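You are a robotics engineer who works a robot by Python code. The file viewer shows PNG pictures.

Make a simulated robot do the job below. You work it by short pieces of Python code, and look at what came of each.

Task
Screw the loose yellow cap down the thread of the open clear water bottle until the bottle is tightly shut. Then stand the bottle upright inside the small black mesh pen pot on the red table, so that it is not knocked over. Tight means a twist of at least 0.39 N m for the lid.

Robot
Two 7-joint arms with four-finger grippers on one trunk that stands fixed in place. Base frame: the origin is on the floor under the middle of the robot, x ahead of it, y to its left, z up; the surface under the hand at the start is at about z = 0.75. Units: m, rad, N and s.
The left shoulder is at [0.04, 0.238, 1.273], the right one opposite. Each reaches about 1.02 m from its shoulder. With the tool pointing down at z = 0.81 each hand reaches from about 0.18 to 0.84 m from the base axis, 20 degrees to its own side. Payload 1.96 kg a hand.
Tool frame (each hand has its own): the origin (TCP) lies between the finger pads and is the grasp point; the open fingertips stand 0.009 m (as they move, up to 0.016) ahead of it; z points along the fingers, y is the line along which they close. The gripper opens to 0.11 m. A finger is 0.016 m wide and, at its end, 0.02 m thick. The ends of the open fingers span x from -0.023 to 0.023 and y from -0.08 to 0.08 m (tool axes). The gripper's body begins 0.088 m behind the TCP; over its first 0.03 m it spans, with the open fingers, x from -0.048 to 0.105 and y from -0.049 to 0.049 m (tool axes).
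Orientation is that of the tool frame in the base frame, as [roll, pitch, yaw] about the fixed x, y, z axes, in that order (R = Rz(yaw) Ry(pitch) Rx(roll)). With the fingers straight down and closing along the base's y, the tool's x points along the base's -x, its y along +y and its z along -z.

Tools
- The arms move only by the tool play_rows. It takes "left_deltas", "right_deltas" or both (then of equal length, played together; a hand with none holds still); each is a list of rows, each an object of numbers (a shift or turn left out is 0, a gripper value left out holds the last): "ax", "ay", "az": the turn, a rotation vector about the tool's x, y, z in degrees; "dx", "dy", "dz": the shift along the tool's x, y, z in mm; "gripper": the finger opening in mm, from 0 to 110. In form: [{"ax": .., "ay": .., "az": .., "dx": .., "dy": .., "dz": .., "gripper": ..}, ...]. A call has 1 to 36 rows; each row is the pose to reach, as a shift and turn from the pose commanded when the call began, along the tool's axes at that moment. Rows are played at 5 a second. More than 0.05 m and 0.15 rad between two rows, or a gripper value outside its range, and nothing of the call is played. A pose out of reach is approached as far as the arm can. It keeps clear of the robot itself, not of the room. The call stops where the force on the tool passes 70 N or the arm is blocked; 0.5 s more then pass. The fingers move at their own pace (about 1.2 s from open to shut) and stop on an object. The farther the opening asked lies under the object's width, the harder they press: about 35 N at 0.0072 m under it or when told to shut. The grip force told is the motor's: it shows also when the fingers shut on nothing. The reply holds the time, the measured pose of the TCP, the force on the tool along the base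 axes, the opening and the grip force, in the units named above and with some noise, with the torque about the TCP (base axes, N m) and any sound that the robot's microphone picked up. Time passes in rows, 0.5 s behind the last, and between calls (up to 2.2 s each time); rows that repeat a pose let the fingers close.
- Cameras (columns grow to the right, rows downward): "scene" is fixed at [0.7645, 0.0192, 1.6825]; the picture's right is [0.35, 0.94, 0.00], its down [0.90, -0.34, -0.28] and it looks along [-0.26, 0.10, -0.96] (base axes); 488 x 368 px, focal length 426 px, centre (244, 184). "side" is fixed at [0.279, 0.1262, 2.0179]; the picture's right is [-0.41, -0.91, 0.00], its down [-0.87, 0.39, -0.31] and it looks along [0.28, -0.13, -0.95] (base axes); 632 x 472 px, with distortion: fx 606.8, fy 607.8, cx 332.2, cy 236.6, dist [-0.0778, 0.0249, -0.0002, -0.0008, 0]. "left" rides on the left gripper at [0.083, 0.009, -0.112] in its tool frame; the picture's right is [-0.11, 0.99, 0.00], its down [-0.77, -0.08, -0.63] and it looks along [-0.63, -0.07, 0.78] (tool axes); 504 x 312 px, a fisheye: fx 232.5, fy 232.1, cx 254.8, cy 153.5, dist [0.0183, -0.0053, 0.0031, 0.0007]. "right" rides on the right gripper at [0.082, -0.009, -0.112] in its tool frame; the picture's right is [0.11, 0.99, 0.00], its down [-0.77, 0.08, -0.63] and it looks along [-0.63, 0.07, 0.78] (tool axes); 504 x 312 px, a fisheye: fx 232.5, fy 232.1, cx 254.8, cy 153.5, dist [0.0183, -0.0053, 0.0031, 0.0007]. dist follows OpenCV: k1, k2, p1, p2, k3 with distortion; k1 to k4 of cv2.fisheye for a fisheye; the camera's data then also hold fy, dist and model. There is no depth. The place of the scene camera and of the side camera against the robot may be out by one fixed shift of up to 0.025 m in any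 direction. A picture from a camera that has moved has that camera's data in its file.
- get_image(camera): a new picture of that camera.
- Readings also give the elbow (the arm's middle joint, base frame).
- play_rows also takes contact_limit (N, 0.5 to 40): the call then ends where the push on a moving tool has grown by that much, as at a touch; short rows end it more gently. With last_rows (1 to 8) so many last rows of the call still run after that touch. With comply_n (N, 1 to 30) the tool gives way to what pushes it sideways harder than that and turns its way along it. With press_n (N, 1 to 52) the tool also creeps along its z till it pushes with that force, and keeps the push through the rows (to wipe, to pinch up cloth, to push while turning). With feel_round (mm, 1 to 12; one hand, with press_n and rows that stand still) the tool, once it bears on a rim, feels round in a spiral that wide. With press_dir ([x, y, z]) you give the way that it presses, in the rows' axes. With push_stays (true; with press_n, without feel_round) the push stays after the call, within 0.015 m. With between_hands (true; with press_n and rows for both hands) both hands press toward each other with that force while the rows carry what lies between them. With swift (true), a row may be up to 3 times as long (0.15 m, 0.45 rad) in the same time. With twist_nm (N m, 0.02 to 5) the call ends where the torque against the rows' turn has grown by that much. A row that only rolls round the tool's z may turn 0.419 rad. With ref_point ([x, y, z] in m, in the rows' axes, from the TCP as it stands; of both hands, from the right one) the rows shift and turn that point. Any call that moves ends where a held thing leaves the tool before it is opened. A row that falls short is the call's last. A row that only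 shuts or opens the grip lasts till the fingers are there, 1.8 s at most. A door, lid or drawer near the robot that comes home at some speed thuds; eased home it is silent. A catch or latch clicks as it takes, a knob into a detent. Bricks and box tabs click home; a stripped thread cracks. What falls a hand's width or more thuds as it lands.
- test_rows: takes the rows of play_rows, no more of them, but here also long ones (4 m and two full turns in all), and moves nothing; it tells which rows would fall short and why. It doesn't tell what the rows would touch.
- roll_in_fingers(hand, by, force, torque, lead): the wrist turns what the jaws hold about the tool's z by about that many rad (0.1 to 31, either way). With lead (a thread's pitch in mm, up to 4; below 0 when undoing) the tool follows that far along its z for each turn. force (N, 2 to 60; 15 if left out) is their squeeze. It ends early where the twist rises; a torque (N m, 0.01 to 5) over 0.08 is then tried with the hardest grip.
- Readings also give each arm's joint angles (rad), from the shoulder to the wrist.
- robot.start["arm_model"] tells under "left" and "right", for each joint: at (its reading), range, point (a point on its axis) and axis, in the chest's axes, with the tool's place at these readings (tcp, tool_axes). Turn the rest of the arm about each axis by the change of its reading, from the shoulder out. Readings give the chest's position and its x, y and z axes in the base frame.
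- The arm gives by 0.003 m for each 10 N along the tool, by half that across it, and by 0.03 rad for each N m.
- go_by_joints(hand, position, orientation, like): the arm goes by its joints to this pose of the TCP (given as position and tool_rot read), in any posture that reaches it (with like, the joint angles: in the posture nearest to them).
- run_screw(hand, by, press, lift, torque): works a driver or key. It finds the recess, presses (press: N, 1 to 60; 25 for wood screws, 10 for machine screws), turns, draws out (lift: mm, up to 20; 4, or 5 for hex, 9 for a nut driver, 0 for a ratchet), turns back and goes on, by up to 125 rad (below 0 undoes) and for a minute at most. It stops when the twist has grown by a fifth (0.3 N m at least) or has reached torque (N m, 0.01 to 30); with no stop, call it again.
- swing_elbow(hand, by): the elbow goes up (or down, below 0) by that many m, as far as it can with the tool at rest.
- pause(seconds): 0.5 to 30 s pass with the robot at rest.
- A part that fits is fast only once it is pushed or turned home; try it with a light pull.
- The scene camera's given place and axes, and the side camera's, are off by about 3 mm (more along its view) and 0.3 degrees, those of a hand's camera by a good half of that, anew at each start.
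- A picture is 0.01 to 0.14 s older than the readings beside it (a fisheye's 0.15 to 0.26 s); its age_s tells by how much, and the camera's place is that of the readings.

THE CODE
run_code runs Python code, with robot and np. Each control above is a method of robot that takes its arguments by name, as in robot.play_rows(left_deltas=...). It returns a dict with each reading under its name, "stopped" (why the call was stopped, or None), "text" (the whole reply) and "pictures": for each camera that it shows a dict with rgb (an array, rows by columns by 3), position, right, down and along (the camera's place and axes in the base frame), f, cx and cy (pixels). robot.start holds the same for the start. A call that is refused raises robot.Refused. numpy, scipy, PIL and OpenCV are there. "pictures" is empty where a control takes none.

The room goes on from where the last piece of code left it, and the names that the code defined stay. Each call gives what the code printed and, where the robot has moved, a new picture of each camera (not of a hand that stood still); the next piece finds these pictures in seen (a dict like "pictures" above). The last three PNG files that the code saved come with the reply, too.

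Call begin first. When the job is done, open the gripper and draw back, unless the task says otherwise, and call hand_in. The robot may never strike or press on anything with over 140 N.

Request:
begin()

```text
The code runs in /workdir/runs/start0.
time: 0.0
left_position: [0.4685, 0.242, 1.1158]
left_tool_rot: [-3.141, -0.002, -3.107]
left_ft_force: [-0.1, 0.9, -0.2]
left_torque: [-0.02, 0.01, 0.01]
left_gripper_width: 0.11
left_grasp_force: 0.0
left_joint angles: [1.562, 0.88, -1.349, 2.169, -2.215, 2.18, -2.573]
left_elbow: [0.3479, 0.5596, 1.277]
right_position: [0.7, -0.2013, 1.1085]
right_tool_rot: [3.14, 0.0, -3.111]
right_ft_force: [-1.0, -0.4, 0.1]
right_torque: [-0.01, -0.01, -0.01]
right_gripper_width: 0.1101
right_grasp_force: 0.1
right_joint angles: [1.497, 0.489, -1.257, 1.319, 2.276, -2.302, 1.614]
right_elbow: [0.4458, -0.4185, 1.2531]
chest position: [0.0006, 0.0013, 1.2725]
chest axes: [[1.0, 0.0, 0.0], [0.0, 1.0, 0.0], [0.0, 0.0, 1.0]]
at 0 s; pictures: scene, right, left, side
```

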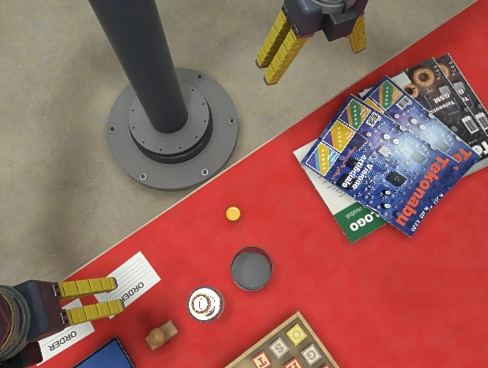

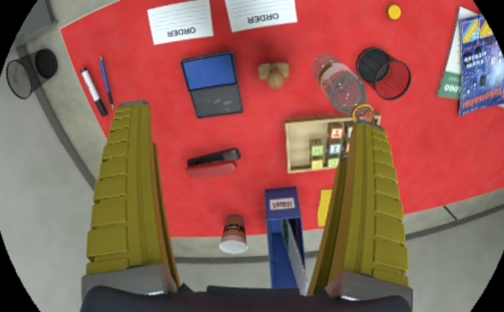

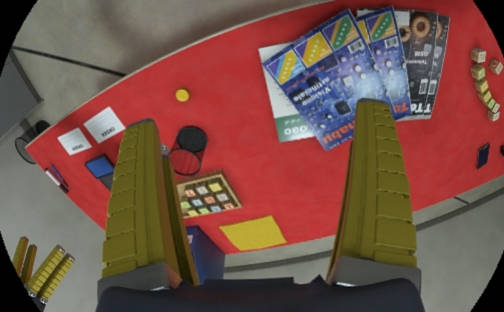

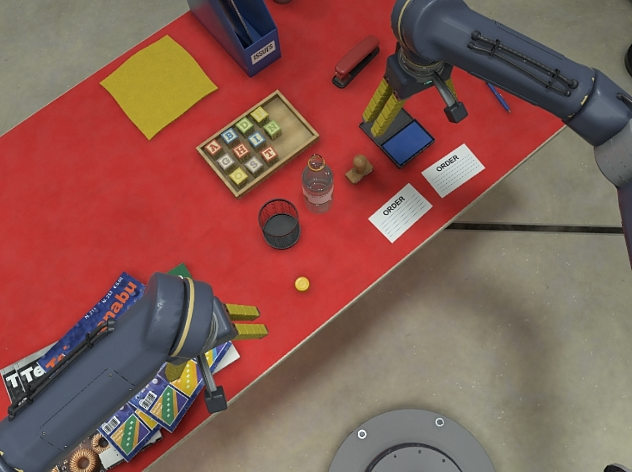

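```python
import numpy as np, cv2
from PIL import Image
s=robot.start
print(s.keys())
print(s['text'])
for k,p in s['pictures'].items():
    print(k,{kk:(vv if kk!='rgb' else vv.shape) for kk,vv in p.items()})
print(s['arm_model'])
def crop(p,x0,y0,x1,y1,sc,name):
    im=Image.fromarray(p['rgb'][y0:y1,x0:x1]).resize(((x1-x0)*sc,(y1-y0)*sc),Image.BICUBIC); im.save(name)
P=s['pictures']
crop(P['scene'],150,180,310,340,6,'a.png')
crop(P['side'],240,135,400,310,6,'b.png')
crop(P['right'],290,0,440,150,6,'c.png')
```

```text
dict_keys(['stopped', 'text', 'time', 'left_position', 'left_tool_rot', 'left_ft_force', 'left_torque', 'left_gripper_width', 'left_grasp_force', 'left_joint angles', 'left_elbow', 'right_position', 'right_tool_rot', 'right_ft_force', 'right_torque', 'right_gripper_width', 'right_grasp_force', 'right_joint angles', 'right_elbow', 'chest position', 'chest axes', 'pictures', 'arm_model'])
time: 0.0
left_position: [0.4685, 0.242, 1.1158]
left_tool_rot: [-3.141, -0.002, -3.107]
left_ft_force: [-0.1, 0.9, -0.2]
left_torque: [-0.02, 0.01, 0.01]
left_gripper_width: 0.11
left_grasp_force: 0.0
left_joint angles: [1.562, 0.88, -1.349, 2.169, -2.215, 2.18, -2.573]
left_elbow: [0.3479, 0.5596, 1.277]
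right_position: [0.7, -0.2013, 1.1085]
right_tool_rot: [3.14, 0.0, -3.111]
right_ft_force: [-1.0, -0.4, 0.1]
right_torque: [-0.01, -0.01, -0.01]
right_gripper_width: 0.1101
right_grasp_force: 0.1
right_joint angles: [1.497, 0.489, -1.257, 1.319, 2.276, -2.302, 1.614]
right_elbow: [0.4458, -0.4185, 1.2531]
chest position: [0.0006, 0.0013, 1.2725]
chest axes: [[1.0, 0.0, 0.0], [0.0, 1.0, 0.0], [0.0, 0.0, 1.0]]
scene {'position': array([0.7645, 0.0192, 1.6825]), 'right': array([0.3515, 0.9362, 0.    ]), 'down': array([ 0.8999, -0.3379, -0.2757]), 'along': array([-0.2581,  0.0969, -0.9613]), 'f': 426.4, 'cx': 244.0, 'cy': 184.0, 'age_s': 0.115, 'rgb': (368, 488, 3)}
right {'position': array([ 0.6184, -0.2124,  1.2194]), 'right': array([-0.1365,  0.9906,  0.0016]), 'down': array([0.7693, 0.105 , 0.6303]), 'along': array([ 0.6242,  0.0872, -0.7764]), 'f': 232.5, 'cx': 254.8, 'cy': 153.5, 'fy': 232.1, 'dist': array([ 0.0183, -0.0053,  0.0031,  0.0007]), 'model': 'fisheye', 'age_s': 0.217, 'rgb': (312, 504, 3)}
left {'position': array([0.3858, 0.2486, 1.2286]), 'right': array([ 0.0736,  0.9973, -0.0015]), 'down': array([ 0.7752, -0.0563,  0.6292]), 'along': array([ 0.6274, -0.0475, -0.7772]), 'f': 232.5, 'cx': 254.8, 'cy': 153.5, 'fy': 232.1, 'dist': array([ 0.0183, -0.0053,  0.0031,  0.0007]), 'model': 'fisheye', 'age_s': 0.165, 'rgb': (312, 504, 3)}
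side {'position': array([0.279 , 0.1262, 2.0179]), 'right': array([-0.4137, -0.9104,  0.    ]), 'down': array([-0.8668,  0.3939, -0.3057]), 'along': array([ 0.2783, -0.1265, -0.9521]), 'f': 606.8, 'cx': 332.2, 'cy': 236.6, 'fy': 607.8, 'dist': array([-0.0778,  0.0249, -0.0002, -0.0008,  0.    ]), 'model': 'radial', 'age_s': 0.062, 'rgb': (472, 632, 3)}
{'left': {'at': [1.56294, 0.87947, -1.34879, 2.16892, -2.21517, 2.17974, -2.57296], 'range': [[-1.15192, 2.96706], [-0.40143, 2.56563], [-2.56563, 2.56563], [0.03491, 2.51327], [-2.86234, 2.86234], [-2.86234, 2.86234], [-3.00197, 3.00197]], 'point': [[0.04, 0.1611, 0.0], [0.04, 0.2383, 0.0], [0.1246, 0.3406, -0.0007], [0.347, 0.5587, 0.0048], [0.4075, 0.464, 0.0285], [0.469, 0.2426, 0.0705], [0.4689, 0.2425, 0.0155]], 'axis': [[0.0, -1.0, 0.0], [0.0079, 0.0, 1.0], [-0.6375, -0.7704, 0.0051], [0.1618, -0.1403, -0.9768], [-0.2634, 0.9478, -0.1798], [0.4424, 0.7453, 0.4988], [0.0009, 0.0014, 1.0]], 'slides': [False, False, False, False, False, False, False], 'tcp': [0.4688, 0.2423, -0.1574], 'tool_axes': [[-0.9995, -0.033, 0.0009], [-0.033, 0.9995, -0.0013], [-0.0009, -0.0014, -1.0]]}, 'right': {'at': [1.49697, 0.48904, -1.25594, 1.3186, 2.27608, -2.30191, 1.61356], 'range': [[-1.15192, 2.96706], [-0.40143, 2.56563], [-2.56563, 2.56563], [0.03491, 2.51327], [-2.86234, 2.86234], [-2.86234, 2.86234], [-3.00197, 3.00197]], 'point': [[0.04, -0.1611, 0.0], [0.04, -0.2383, 0.0], [0.1569, -0.3007, -0.0086], [0.4451, -0.4185, -0.0197], [0.5434, -0.364, 0.0036], [0.7006, -0.2015, 0.0622], [0.7007, -0.2015, 0.0072]], 'axis': [[0.0, -1.0, 0.0], [-0.0737, 0.0, -0.9973], [0.8803, -0.4699, -0.0651], [-0.075, -0.2734, 0.959], [0.6732, 0.6956, 0.251], [0.8639, 0.0633, -0.4997], [0.0006, 0.0002, -1.0]], 'slides': [False, False, False, False,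 False, False, False], 'tcp': [0.7008, -0.2015, -0.1657], 'tool_axes': [[-0.9995, -0.0302, -0.0006], [-0.0302, 0.9995, 0.0002], [0.0006, 0.0002, -1.0]]}}
at 0 s; pictures: a.png, b.png, c.png
```

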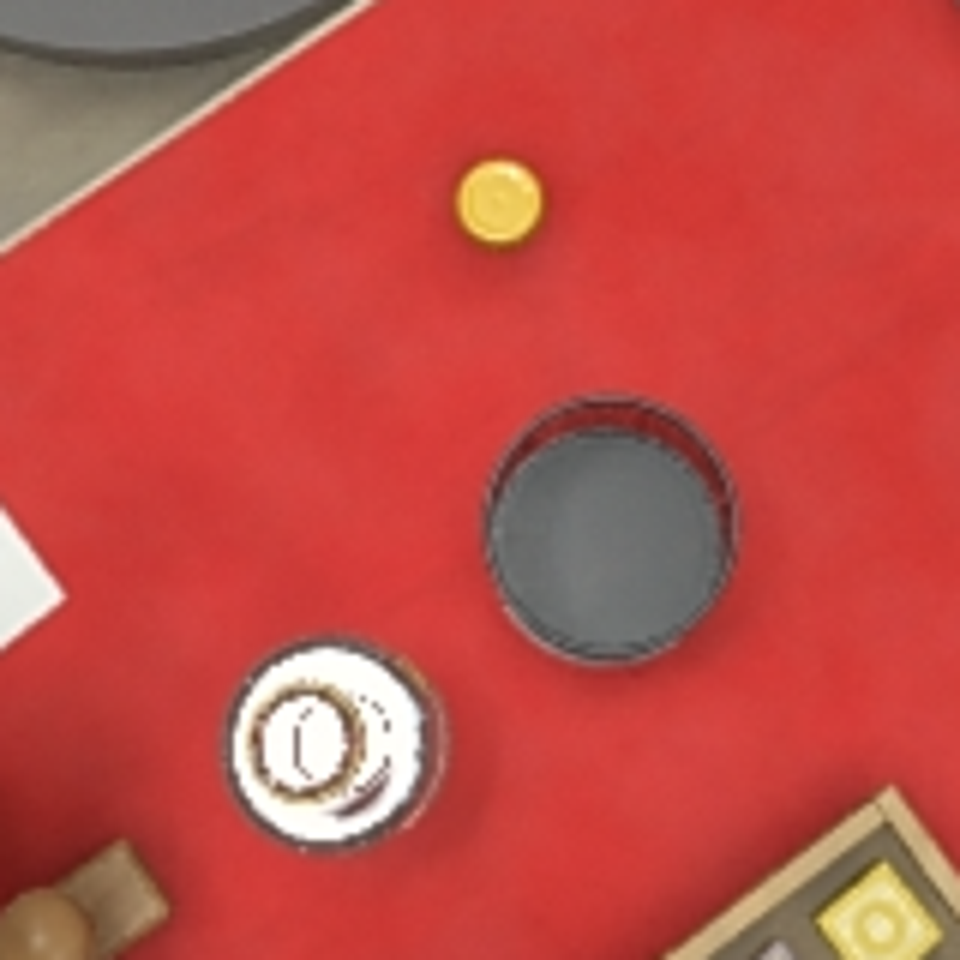

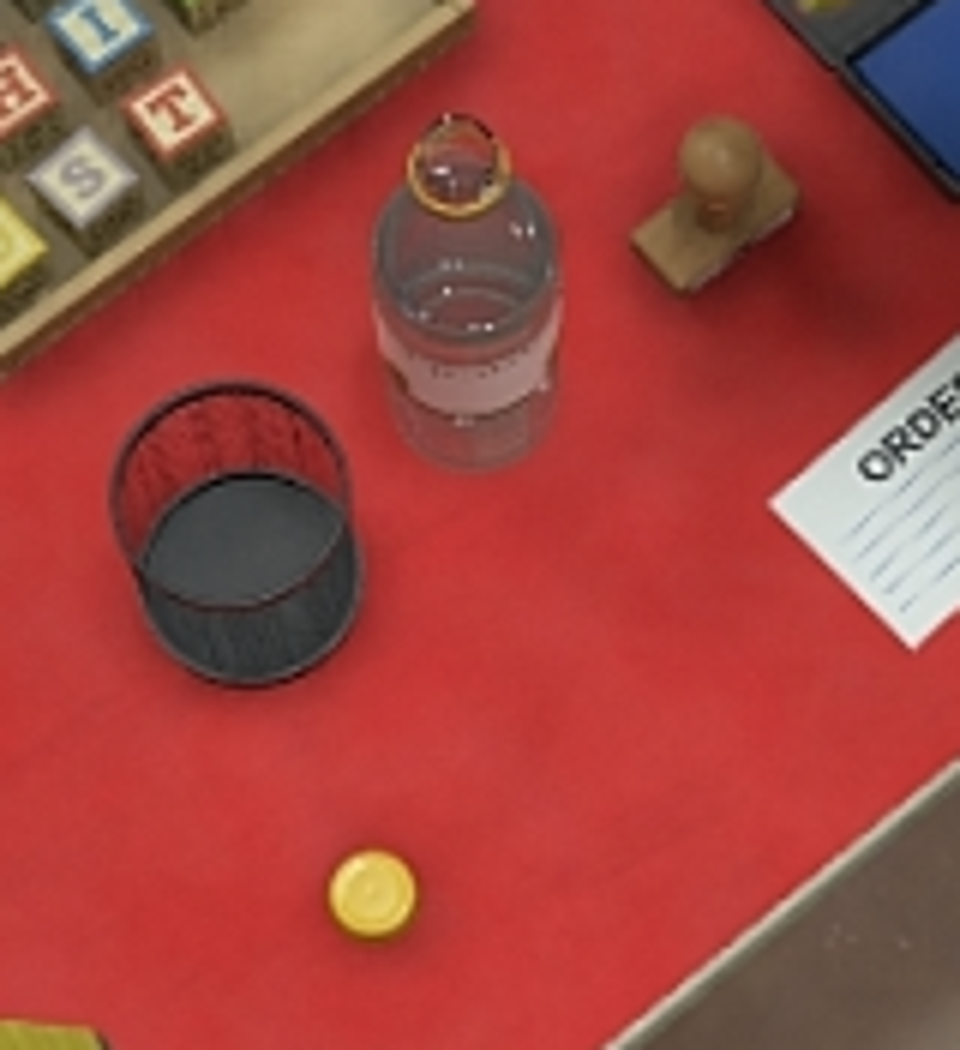

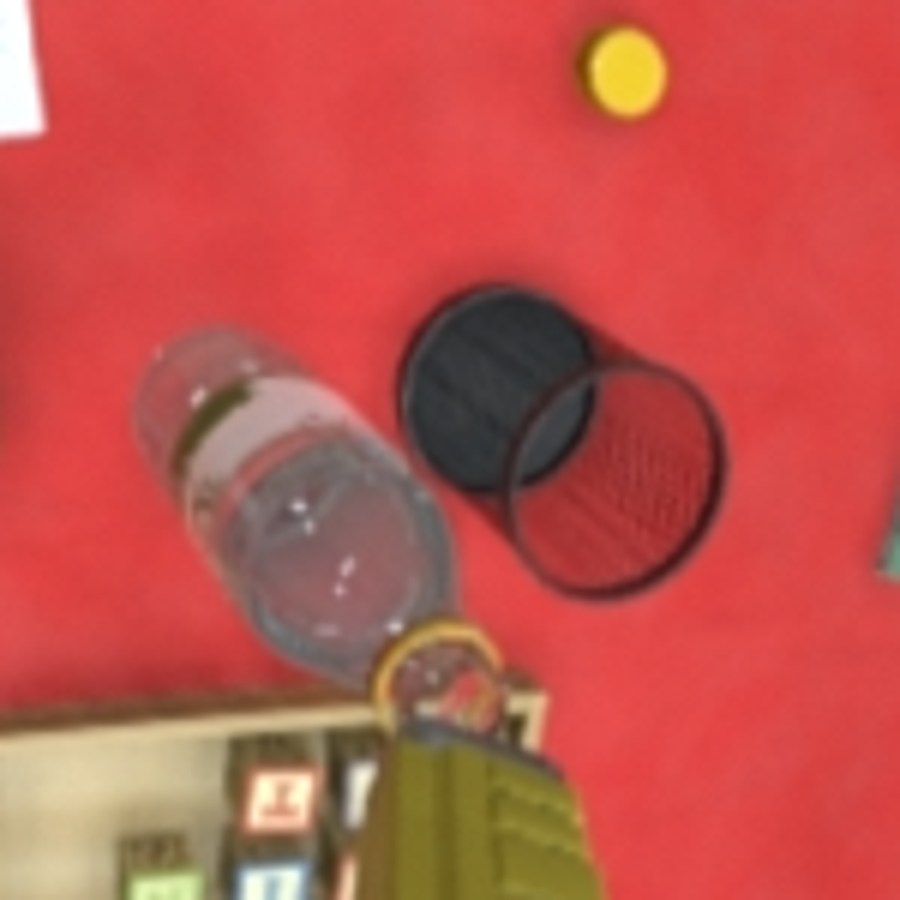

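```python
from scipy.spatial.transform import Rotation as Rot
from scipy.optimize import least_squares
def ray(p,u,v):
    fx=p['f']; fy=p.get('fy',fx)
    K=np.array([[fx,0,p['cx']],[0,fy,p['cy']],[0,0,1.]])
    m=p.get('model')
    pt=np.array([[[u,v]]],float)
    if m=='fisheye':
        xd=(u-p['cx'])/fx; yd=(v-p['cy'])/fy; td=np.hypot(xd,yd); k=p['dist']; t=td
        for _ in range(20):
            f=t*(1+k[0]*t**2+k[1]*t**4+k[2]*t**6+k[3]*t**8)-td
            df=1+3*k[0]*t**2+5*k[1]*t**4+7*k[2]*t**6+9*k[3]*t**8
            t-=f/df
        c=np.array([np.sin(t)*xd/max(td,1e-9),np.sin(t)*yd/max(td,1e-9),np.cos(t)])
    elif m=='radial':
        x,y=cv2.undistortPoints(pt,K,np.array(p['dist']))[0,0]; c=np.array([x,y,1])
    else:
        c=np.array([(u-p['cx'])/fx,(v-p['cy'])/fy,1])
    d=c[0]*np.array(p['right'])+c[1]*np.array(p['down'])+c[2]*np.array(p['along'])
    return np.array(p['position']),d/np.linalg.norm(d)
def proj(p,X):
    X=np.atleast_2d(X)-np.array(p['position'])
    c=np.stack([X@p['right'],X@p['down'],X@p['along']],1)
    fx=p['f']; fy=p.get('fy',fx); m=p.get('model')
    if m=='fisheye':
        r=np.hypot(c[:,0],c[:,1]); t=np.arctan2(r,c[:,2]); k=p['dist']
        td=t*(1+k[0]*t**2+k[1]*t**4+k[2]*t**6+k[3]*t**8)
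        x=td*c[:,0]/np.maximum(r,1e-9); y=td*c[:,1]/np.maximum(r,1e-9)
    else:
        x=c[:,0]/c[:,2]; y=c[:,1]/c[:,2]
        if m=='radial':
            k1,k2,p1,p2,k3=p['dist']; r2=x*x+y*y; f=1+k1*r2+k2*r2**2+k3*r2**3
            x,y=x*f+2*p1*x*y+p2*(r2+2*x*x), y*f+p1*(r2+2*y*y)+2*p2*x*y
    return np.stack([fx*x+p['cx'],fy*y+p['cy']],1)
def tri(rays):
    A=np.zeros((3,3)); b=np.zeros(3)
    for o,d in rays:
        M=np.eye(3)-np.outer(d,d); A+=M; b+=M@o
    X=np.linalg.solve(A,b)
    return X,[round(float(np.linalg.norm(np.cross(X-o,d))),4) for o,d in rays]
def onz(p,u,v,z):
    o,d=ray(p,u,v); return o+d*(z-o[2])/d[2]
np.set_printoptions(precision=4,suppress=True)
def yel(p,x0,y0,x1,y1):
    im=p['rgb'][y0:y1,x0:x1].astype(float)
    m=(im[...,1]>130)&(im[...,0]>150)&(im[...,2]<im[...,1]-50)
    ys,xs=np.nonzero(m); return xs.mean()+x0,ys.mean()+y0,m.sum()
c={'scene':yel(P['scene'],220,200,250,230),'side':yel(P['side'],290,270,315,298),'right':yel(P['right'],380,0,410,28),'left':yel(P['left'],170,82,195,108)}
print(c)
R={k:ray(P[k],*c[k][:2]) for k in c}
print('cap hands',tri([R['left'],R['right']]),'fixed',tri([R['scene'],R['side']]))
# neck ring
n={'scene':(150+305/6-.5,180+742/6-.5),'side':(240+459/6-.5,135+170/6-.5),'right':(290+440/6-.5,690/6-.5)}
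R={k:ray(P[k],*n[k]) for k in n}
print('ring',tri([R['scene'],R['side']]),tri(list(R.values())))
n={'scene':(150+612/6-.5,180+528/6-.5),'side':(240+232/6-.5,135+495/6-.5),'right':(290+615/6-.5,482/6-.5),'left':(185.5,161)}
R={k:ray(P[k],*n[k]) for k in n}
print('pot rim',tri([R['scene'],R['side']]),tri([R['left'],R['right']]))
print('bottle base',onz(P['right'],290+215/6,408/6,0.75))
print('pot base',onz(P['right'],290+498/6,388/6,0.75))
crop(P['left'],140,70,240,190,8,'a.png')
```

```text
{'scene': (np.float64(232.71917808219177), np.float64(213.07534246575344), np.int64(146)), 'side': (np.float64(301.5442176870748), np.float64(283.3945578231293), np.int64(147)), 'right': (np.float64(394.14084507042253), np.float64(11.584507042253522), np.int64(142)), 'left': (np.float64(181.59821428571428), np.float64(95.00892857142857), np.int64(112))}
cap hands (array([0.5817, 0.0684, 0.7614]), [0.0006, 0.0006]) fixed (array([0.5744, 0.0635, 0.779 ]), [0.001, 0.001])
ring (array([ 0.7348, -0.0464,  0.9614]), [0.0007, 0.0007]) (array([ 0.7362, -0.047 ,  0.9609]), [0.0018, 0.0012, 0.0027])
pot rim (array([0.7025, 0.0561, 0.856 ]), [0.0016, 0.0016]) (array([0.7111, 0.0648, 0.8379]), [0.0005, 0.0005])
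bottle base [ 0.7434 -0.0423  0.75  ]
pot base [0.71   0.0642 0.75  ]
at 0 s; pictures: a.png
```

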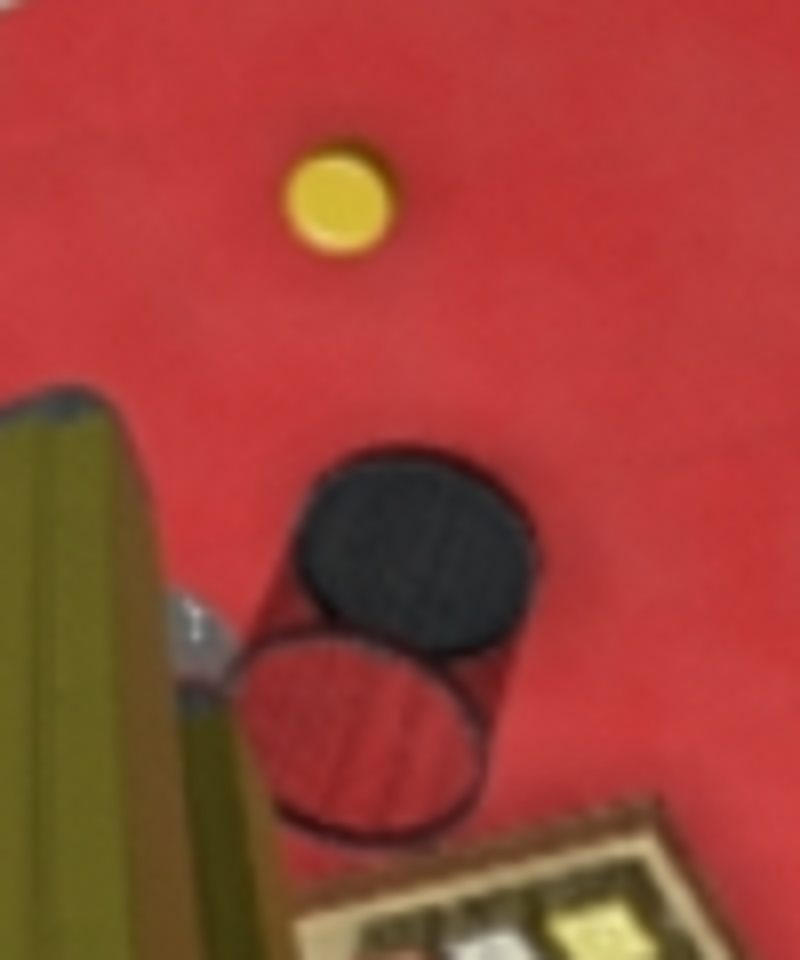

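```python
S={'last':robot.start}
def upd(r):
    S['last']=r; return r
def pose(h,r=None):
    r=r or S['last']
    return np.array(r[h+'_position'],float),Rot.from_euler('xyz',r[h+'_tool_rot']).as_matrix()
def row(p0,R0,p,R,g=None):
    d=R0.T@(np.array(p)-p0)*1000; a=np.degrees(Rot.from_matrix(R0.T@R).as_rotvec())
    o=dict(dx=float(d[0]),dy=float(d[1]),dz=float(d[2]),ax=float(a[0]),ay=float(a[1]),az=float(a[2]))
    if g is not None:o['gripper']=float(g)
    return o
def path(p0,R0,p,R,g=None,step=0.025,astep=0.09,hold=1,nmin=2):
    rv=Rot.from_matrix(R0.T@R).as_rotvec(); p=np.array(p,float)
    n=int(max(nmin,np.ceil(1.5*np.linalg.norm(p-p0)/step),np.ceil(1.5*np.linalg.norm(rv)/astep))); n=min(n,36-hold)
    rows=[]
    for i in range(1,n+1):
        t=i/n; t=3*t*t-2*t**3
        rows.append(row(p0,R0,p0+(p-p0)*t,R0@Rot.from_rotvec(rv*t).as_matrix(),g))
    return rows+[dict(rows[-1]) for _ in range(hold)]
def show(r,h=None):
    print('t',r['time'],'stopped',r['stopped'])
    for k in ([h] if h else ['left','right']):
        print(' ',k,r[k+'_position'],r[k+'_tool_rot'],'F',r[k+'_ft_force'],'T',r[k+'_torque'],'w',r[k+'_gripper_width'],'g',r[k+'_grasp_force'])
def move(h,p,R=None,g=None,step=0.025,astep=0.09,hold=1,quiet=False,**kw):
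    p0,R0=pose(h); R=R0 if R is None else R
    r=upd(robot.play_rows(**{h+'_deltas':path(p0,R0,p,R,g,step,astep,hold)},**kw))
    if not quiet: show(r,h)
    return r
def Rdown(yaw):
    return Rot.from_euler('z',yaw,degrees=True).as_matrix()@np.diag([-1.,1,-1])
def Rside(yaw,tilt):
    return Rot.from_euler('z',yaw,degrees=True).as_matrix()@Rot.from_euler('y',-(90-tilt),degrees=True).as_matrix()@np.diag([-1.,1,-1])
print(Rside(45,20))
sh=np.array([0.008,0.006,-0.018])
print('stamp knob',tri([ray(P['scene'],150+42/6-.5,180+935/6-.5),ray(P['side'],240+720/6-.5,135+160/6-.5)])[0]+sh)
for uv in [(150,466),(300,342),(450,222),(560,130)]: print('edge',onz(P['side'],*uv,0.768)+sh)
p0,R0=pose('right')
B=np.array([0.743,-0.041,0.86])
for yaw in (35,45,55):
    Rr=Rside(yaw,20)
    rows=[row(p0,R0,[0.63,-0.16,1.05],Rr),row(p0,R0,B-0.12*Rr[:,2],Rr),row(p0,R0,B,Rr)]
    print(yaw,robot.test_rows(right_deltas=rows)['text'])
p0,R0=pose('left')
rows=[row(p0,R0,[0.582,0.068,0.9],Rdown(0)),row(p0,R0,[0.582,0.068,0.76],Rdown(0)),row(p0,R0,[0.582,0.068,1.0],Rdown(0)),row(p0,R0,[0.743,-0.041,1.0],Rdown(0)),row(p0,R0,[0.743,-0.041,0.95],Rdown(0))]
print(robot.test_rows(left_deltas=rows)['text'])
```

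```text
[[-0.2418 -0.7071  0.6645]
 [-0.2418  0.7071  0.6645]
 [-0.9397  0.     -0.342 ]]
stamp knob [ 0.7637 -0.1482  0.8137]
edge [0.3708 0.4859 0.75  ]
edge [0.473  0.1203 0.75  ]
edge [ 0.5762 -0.2823  0.75  ]
edge [ 0.6697 -0.6239  0.75  ]
35 every row is in reach
45 every row is in reach
55 every row is in reach
every row is in reach
at 0 s; pictures: scene, side
```

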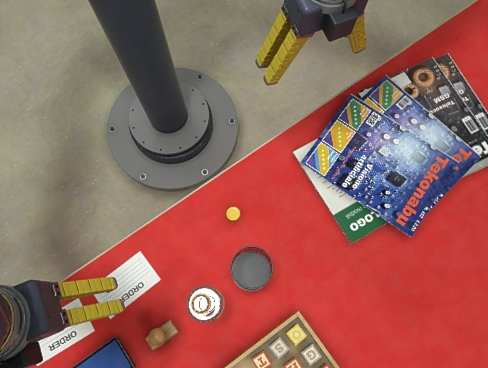

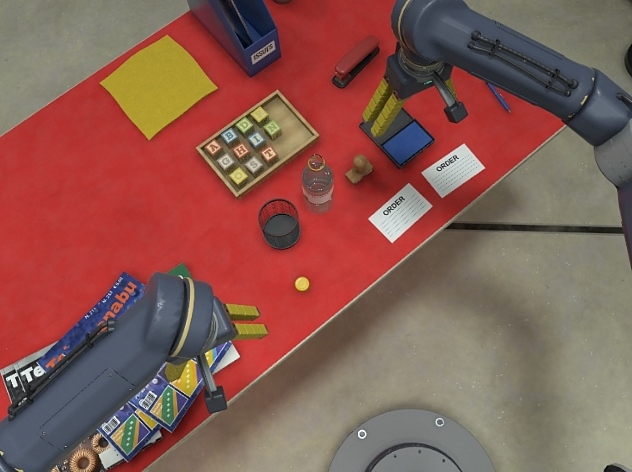

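```python
Rr=Rside(35,20)
r=move('right',[0.62,-0.13,1.05],Rr)
print(r['right_joint angles'],r['right_elbow'])
V=[r['pictures']['right']] if 'right' in r['pictures'] else []
print(r['pictures'].keys())
```

```text
t 5.0 stopped None
  right [0.6228, -0.1303, 1.0491] [-3.134, 1.219, -2.527] F [0.5, -0.1, -0.2] T [0.01, 0.01, 0.02] w 0.1101 g 0.1
[0.574, 0.689, -0.67, 2.182, 0.806, -1.061, 0.745] [0.253, -0.5054, 0.9919]
dict_keys([])
at 5 s; pictures: scene, right, side
```

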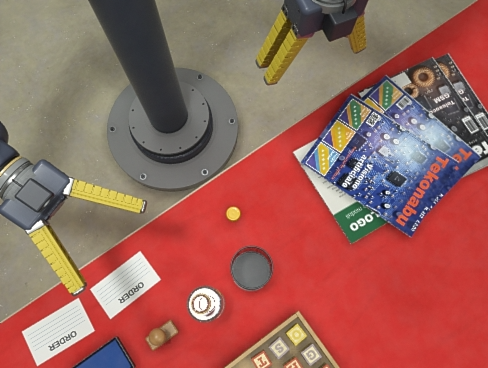

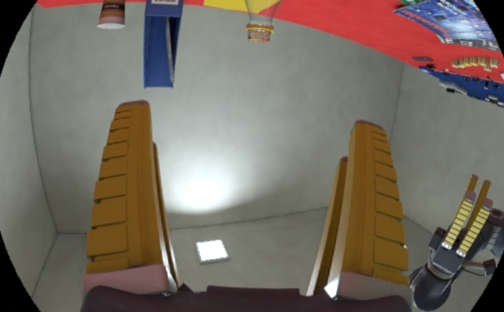

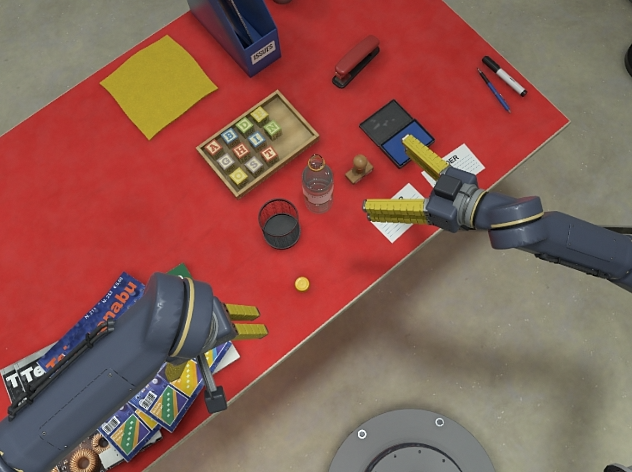

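```python
def snap(cam):
    r=robot.get_image(camera=cam); return r['pictures'][cam]
V=[seen['right']]
r=move('right',[0.665,-0.097,0.99],Rr,hold=2)
V.append(snap('right'))
r=move('right',B-0.12*Rr[:,2]+[0,0,0.005],Rr,hold=2)
V.append(snap('right'))
print(r['right_joint angles'],r['right_elbow'])
def up(p,name,sc=3):
    Image.fromarray(p['rgb'][::-1,::-1]).resize((504*sc,312*sc),Image.BICUBIC).save(name)
up(V[1],'a.png'); up(V[2],'b.png')
```

```text
t 6.5 stopped None
  right [0.6625, -0.0964, 0.9889] [3.132, 1.227, -2.541] F [-0.2, -0.5, 0.3] T [0.04, 0.03, 0.01] w 0.1101 g 0.0
t 8.3 stopped None
  right [0.6505, -0.1059, 0.907] [3.14, 1.218, -2.526] F [0.6, 0.6, 0.1] T [0.02, 0.02, 0.02] w 0.1101 g 0.0
[0.436, 0.574, -0.738, 1.883, 0.583, -0.695, 0.515] [0.2222, -0.4587, 0.9349]
at 8 s; pictures: scene, right, side, a.png, b.png
```

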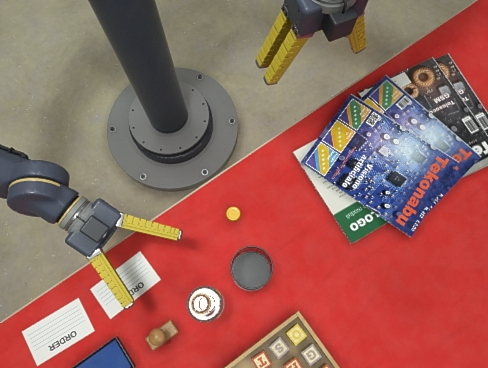

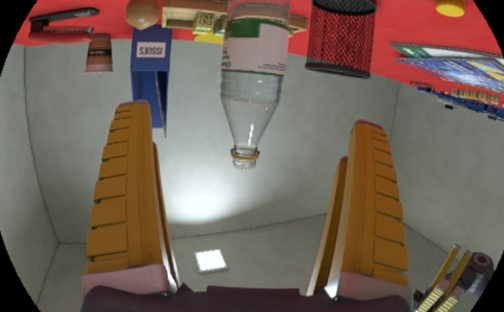

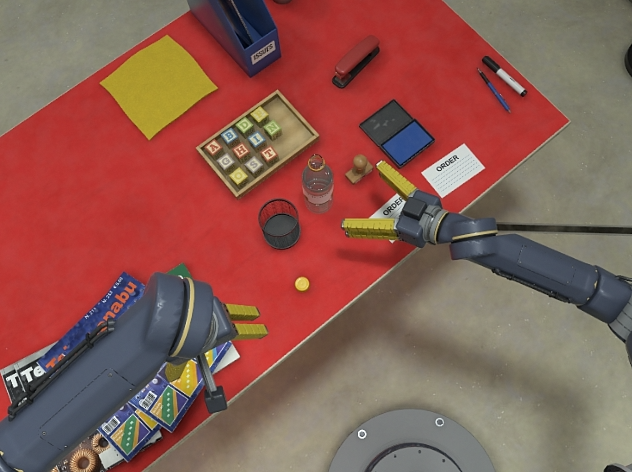

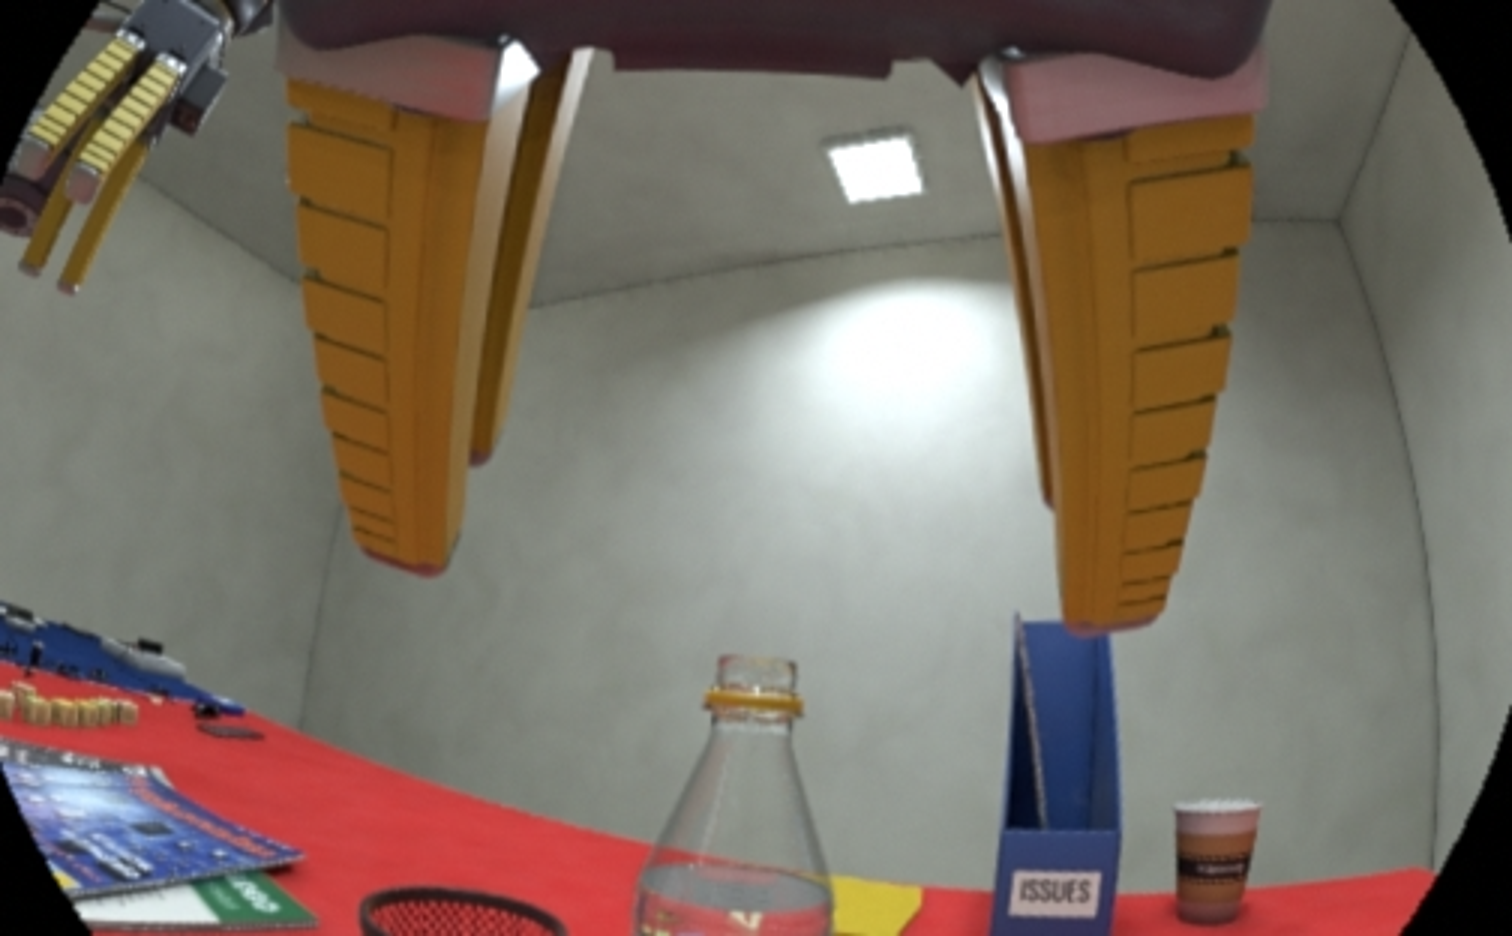

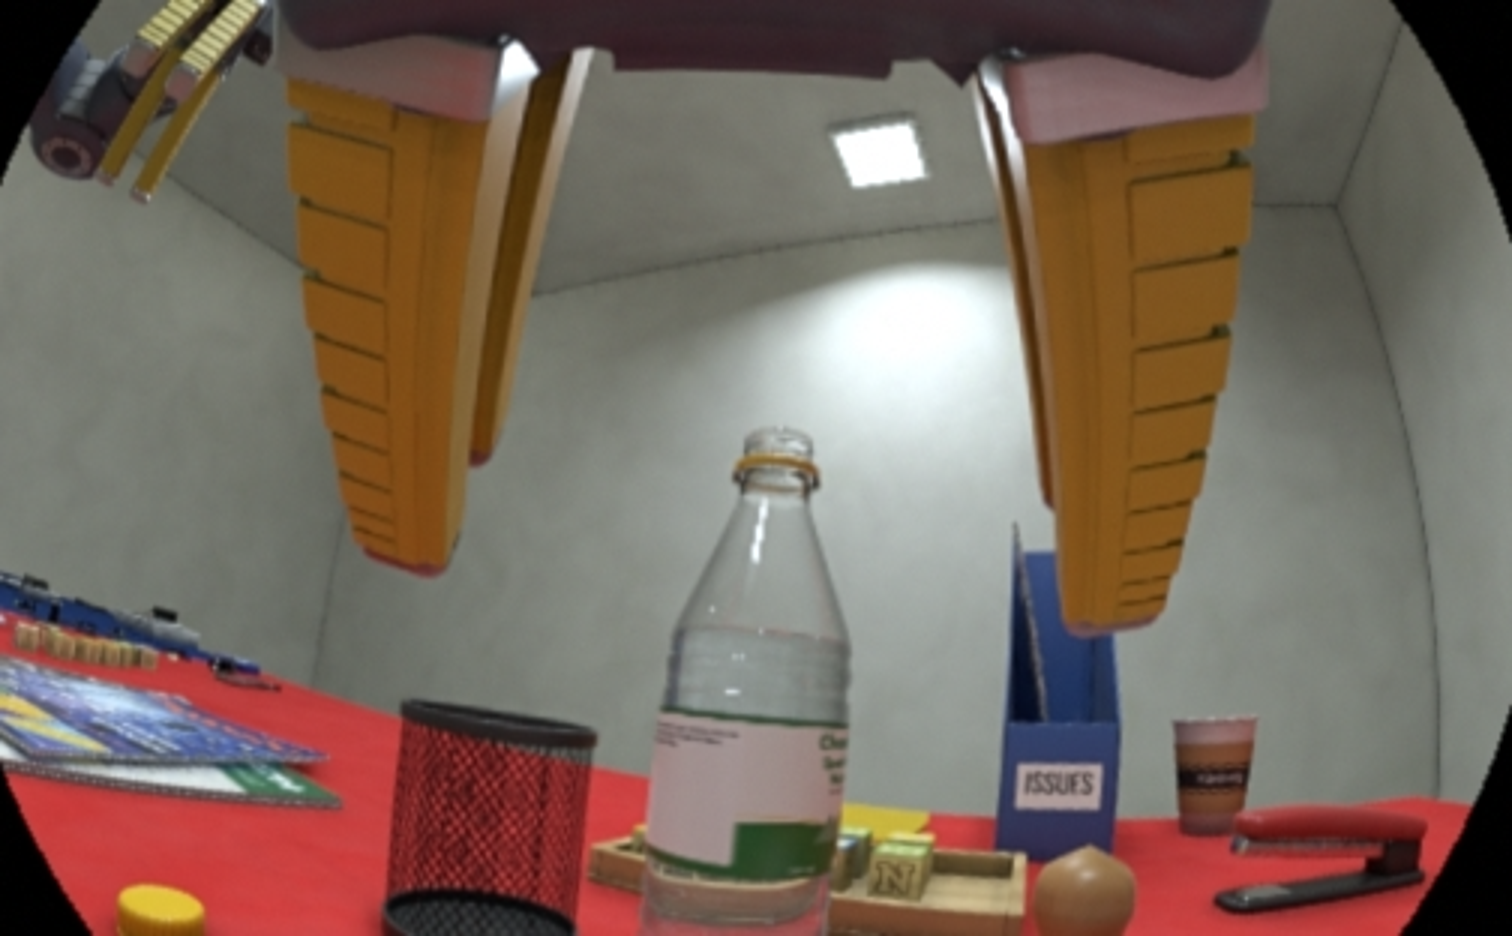

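```python
def U(x,y,sc=3): return (504-x/sc-0.5,312-y/sc-0.5)
def onaxis(p,u,v,xy):
    o,d=ray(p,u,v); t=((np.array(xy)-o[:2])@d[:2])/(d[:2]@d[:2]); X=o+t*d
    return X, np.cross(np.append(d[:2]/np.linalg.norm(d[:2]),0),X-np.append(xy,X[2]))[2]
rs=[ray(V[1],*U(754,702)),ray(V[2],*U(777,472)),ray(P['right'],290+440/6-.5,690/6-.5)]
print('ring',tri(rs))
bx=[0.743,-0.041]
for nm,i,pts in [('top',1,[(718,656),(797,662)]),('ring',1,[(704,700),(804,706)]),('neck',1,[(713,722),(791,728)]),('shoulder',2,[(671,640),(850,650)]),('labeltop',2,[(660,708),(850,724)]),('labelbot',2,[(645,845),(838,862)])]:
    print(nm,[onaxis(V[i],*U(*q),bx) for q in pts])
print('pot',[onaxis(V[2],*U(*q),[0.711,0.0645]) for q in [(401,706),(598,735),(383,910),(578,925)]])
print('cap',[onaxis(V[2],*U(*q),[0.5817,0.0684]) for q in [(118,900),(205,910)]])
crop(V[1],225,60,280,110,14,'a.png')
```

```text
ring (array([ 0.7428, -0.0435,  0.9527]), [0.0015, 0.0008, 0.001])
top [(array([ 0.7364, -0.033 ,  0.9654]), np.float64(0.01037914841278702)), (array([ 0.7515, -0.054 ,  0.9659]), np.float64(-0.015524379859035748))]
ring [(array([ 0.7343, -0.0308,  0.9505]), np.float64(0.013391743788336012)), (array([ 0.7532, -0.0571,  0.9516]), np.float64(-0.01903336690973386))]
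neck [(array([ 0.7368, -0.0335,  0.9436]), np.float64(0.009751940009129104)), (array([ 0.7515, -0.054 ,  0.9441]), np.float64(-0.015497262388385101))]
shoulder [(array([ 0.7225, -0.0197,  0.8877]), np.float64(0.02952028478546576)), (array([ 0.7593, -0.07  ,  0.89  ]), np.float64(-0.0332023673087366))]
labeltop [(array([ 0.7217, -0.0191,  0.8635]), np.float64(0.030551112974844342)), (array([ 0.76  , -0.0719,  0.8643]), np.float64(-0.0352290428069991))]
labelbot [(array([ 0.7217, -0.0191,  0.8148]), np.float64(0.030537894264751307)), (array([ 0.7602, -0.0723,  0.8157]), np.float64(-0.035679637950822345))]
pot [(array([0.6744, 0.0818, 0.8463]), np.float64(0.04043734710903774)), (array([0.7435, 0.0361, 0.8476]), np.float64(-0.0431053595265687)), (array([0.6753, 0.0815, 0.7578]), np.float64(0.03954439040312)), (array([0.7434, 0.0362, 0.7628]), np.float64(-0.04299930024112565))]
cap [(array([0.566 , 0.0696, 0.7614]), np.float64(0.015740681377359317)), (array([0.597 , 0.0653, 0.7625]), np.float64(-0.015584007871353589))]
at 8 s; pictures: a.png
```

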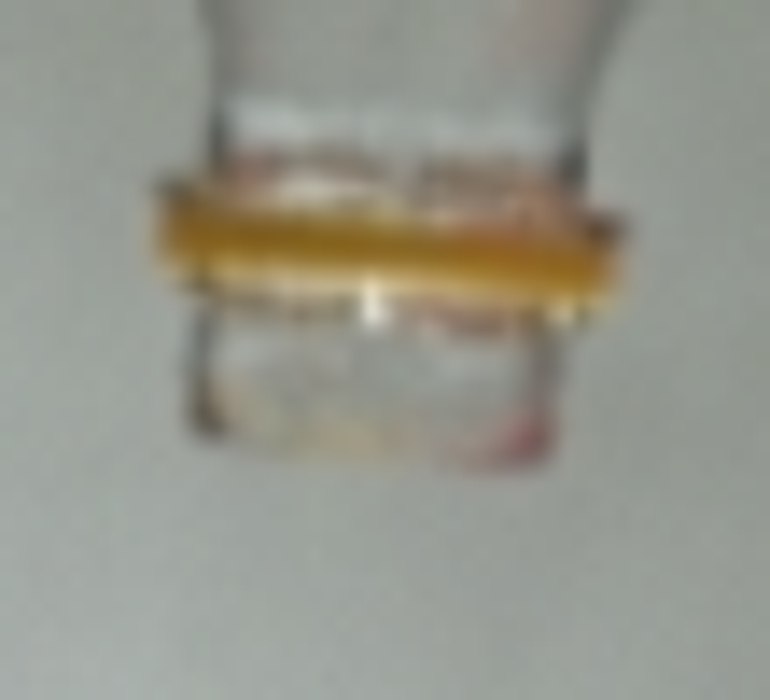

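```python
Rr=Rside(52,20)
B=np.array([0.7435,-0.0435,0.858])
r=move('right',B-0.085*Rr[:,2]+[0,0,0.005],Rr,g=90,hold=3,step=0.015,astep=0.05)
V.append(snap('right'))
up(V[-1],'a.png')
print(r['right_joint angles'],r['right_elbow'])
```

```text
t 10.8 stopped None
  right [0.6946, -0.108, 0.8908] [3.138, 1.225, -2.241] F [-1.1, 0.0, 0.4] T [0.0, 0.01, 0.03] w 0.0904 g 1.8
[1.014, 0.733, -1.524, 1.576, 1.164, -0.037, -0.002] [0.3374, -0.5094, 1.0895]
at 11 s; pictures: scene, right, side, a.png
```

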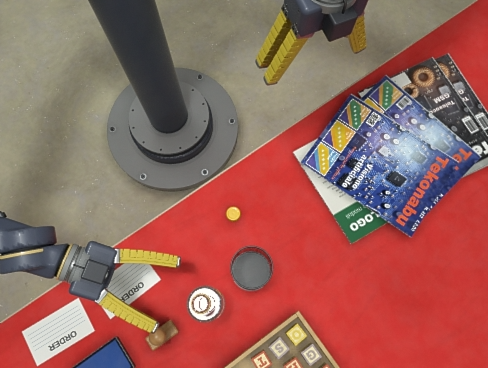

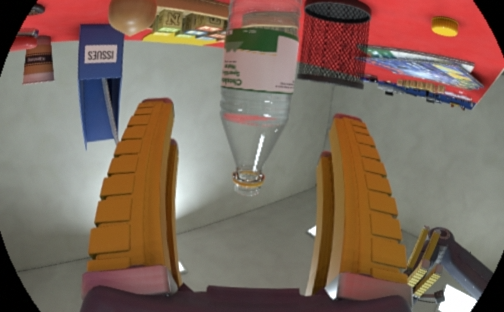

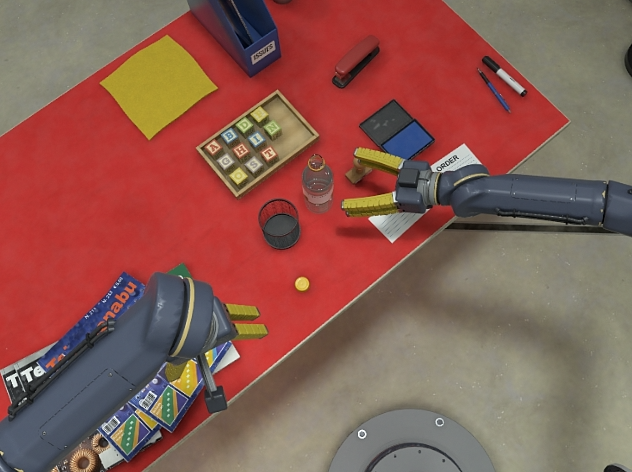

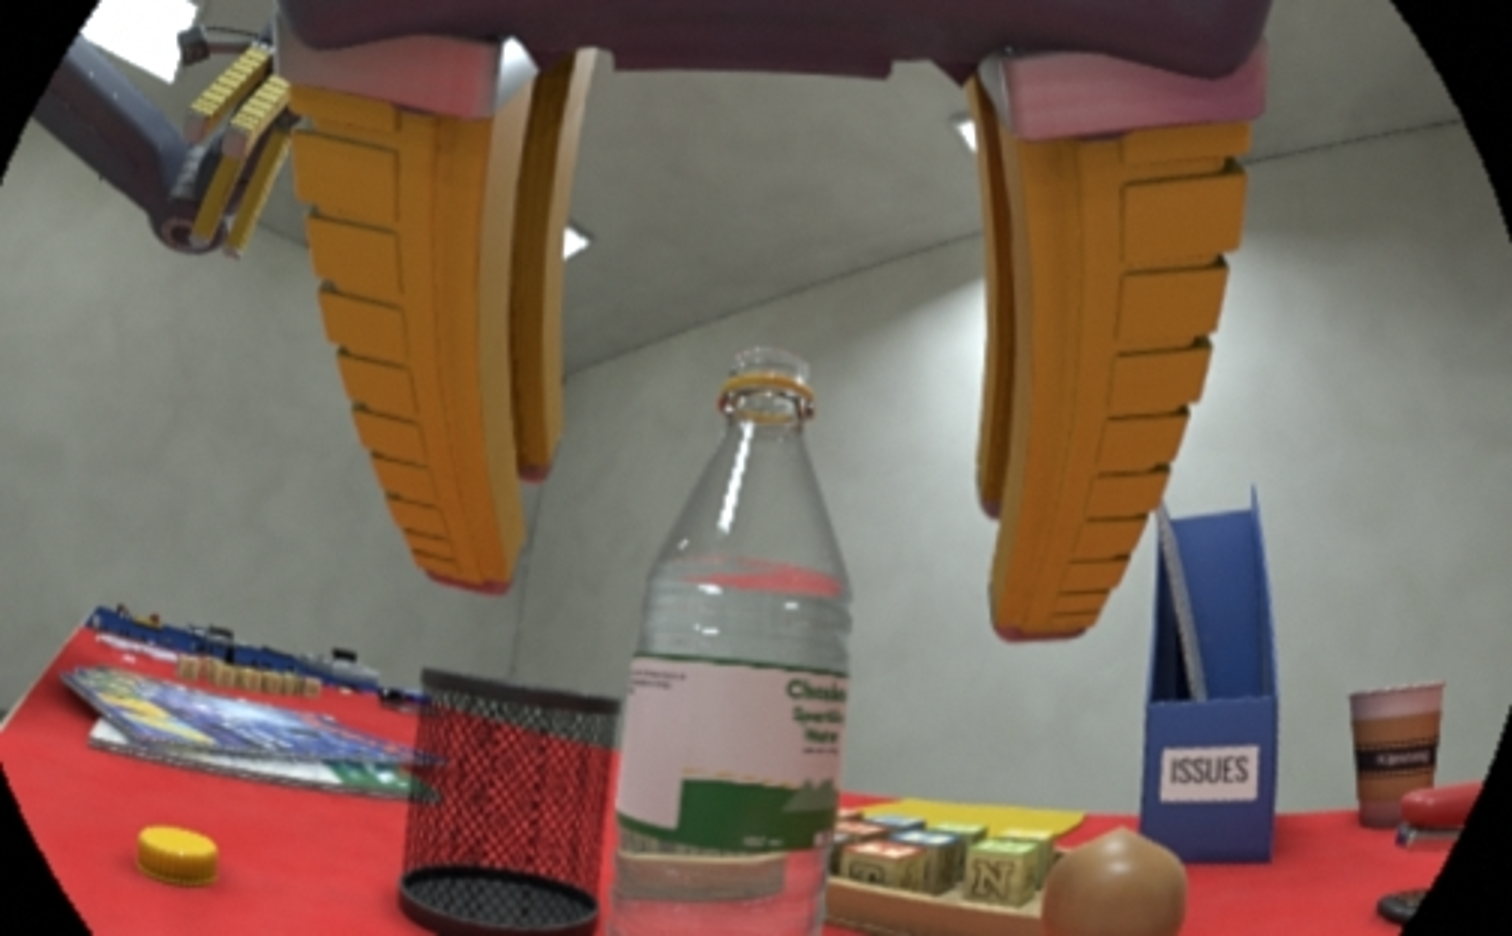

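```python
rs=[ray(V[1],*U(754,702)),ray(V[2],*U(777,472)),ray(V[3],*U(767,398)),ray(P['right'],290+440/6-.5,690/6-.5)]
print('ring',tri(rs))
bx=B[:2]
for nm,i,pts in [('top',3,[(730,360),(810,368)]),('shoulder',3,[(647,585),(849,600)]),('labeltop',3,[(633,657),(848,677)]),('labelbot',3,[(616,815),(836,835)])]:
    print(nm,[onaxis(V[i],*U(*q),bx) for q in pts])
print('knob',tri([ray(V[2],*U(1086,897)),ray(V[3],*U(1114,900))]), onaxis(V[3],*U(1122,828),[0.764,-0.148]))
print('pot base',tri([ray(V[2],*U(481,918)),ray(V[3],*U(499,902)),ray(P['right'],290+498/6-.5,388/6-.5)]))
print('cap',tri([ray(V[2],*U(162,903)),ray(V[3],*U(178,843)),ray(P['right'],*c['right'][:2]),ray(P['left'],*c['left'][:2])]))
p0,R0=pose('right')
print(robot.test_rows(right_deltas=path(p0,R0,B+0.008*Rr[:,2],Rr))['text'])
```

```text
ring (array([ 0.7423, -0.0441,  0.9533]), [0.0019, 0.0002, 0.0013, 0.0011])
top [(array([ 0.7312, -0.0359,  0.968 ]), np.float64(0.014476050245989126)), (array([ 0.7539, -0.0519,  0.968 ]), np.float64(-0.013359006543768271))]
shoulder [(array([ 0.7155, -0.0291,  0.887 ]), np.float64(0.03149693223667707)), (array([ 0.7658, -0.0649,  0.8886]), np.float64(-0.030908790704354275))]
labeltop [(array([ 0.7141, -0.0287,  0.8646]), np.float64(0.032876853355568836)), (array([ 0.7667, -0.066 ,  0.8651]), np.float64(-0.03231183951580031))]
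labelbot [(array([ 0.7146, -0.0289,  0.8164]), np.float64(0.03243119478686714)), (array([ 0.7671, -0.0666,  0.8172]), np.float64(-0.033010152603764))]
knob (array([ 0.7646, -0.1555,  0.8146]), [0.0005, 0.0005]) (array([ 0.7668, -0.1546,  0.8307]), np.float64(-0.0072177984064585995))
pot base (array([0.7081, 0.0561, 0.7607]), [0.0016, 0.0018, 0.001])
cap (array([0.5816, 0.0684, 0.7624]), [0.0002, 0.0004, 0.0009, 0.0007])
every row is in reach
at 11 s; pictures: scene, side
```

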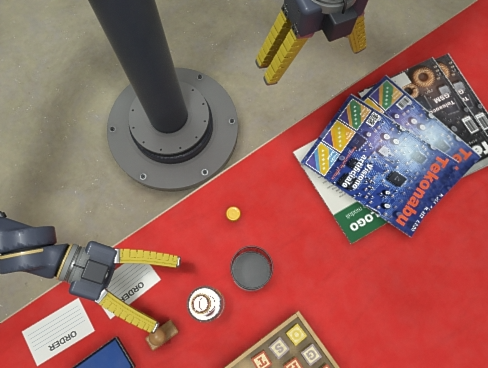

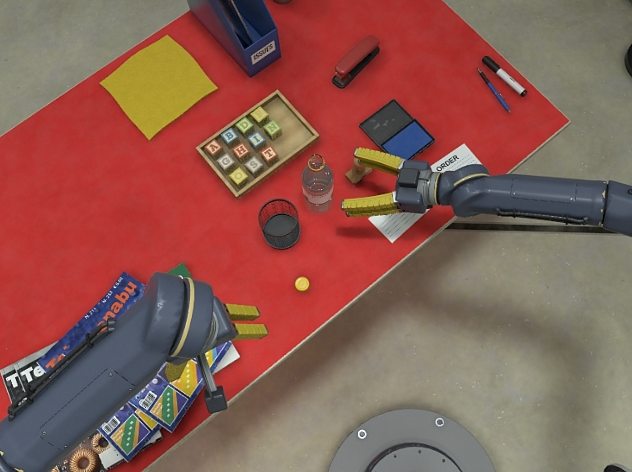

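```python
B=np.array([0.743,-0.044,0.858])
r=move('right',B-0.02*Rr[:,2],Rr,hold=2,step=0.008,contact_limit=4)
print(r['right_joint angles'],r['right_elbow'])
crop(snap('scene'),100,220,300,368,6,'a.png')
crop(snap('side'),240,120,460,280,6,'b.png')
```

```text
t 14.6 stopped None
  right [0.7315, -0.0578, 0.8663] [-3.138, 1.214, -2.226] F [0.3, -1.0, 0.2] T [0.01, 0.03, 0.0] w 0.0904 g 1.8
[1.105, 0.576, -1.682, 1.389, 1.161, 0.072, 0.028] [0.3877, -0.4541, 1.0955]
at 15 s; pictures: scene, right, side, a.png, b.png
```

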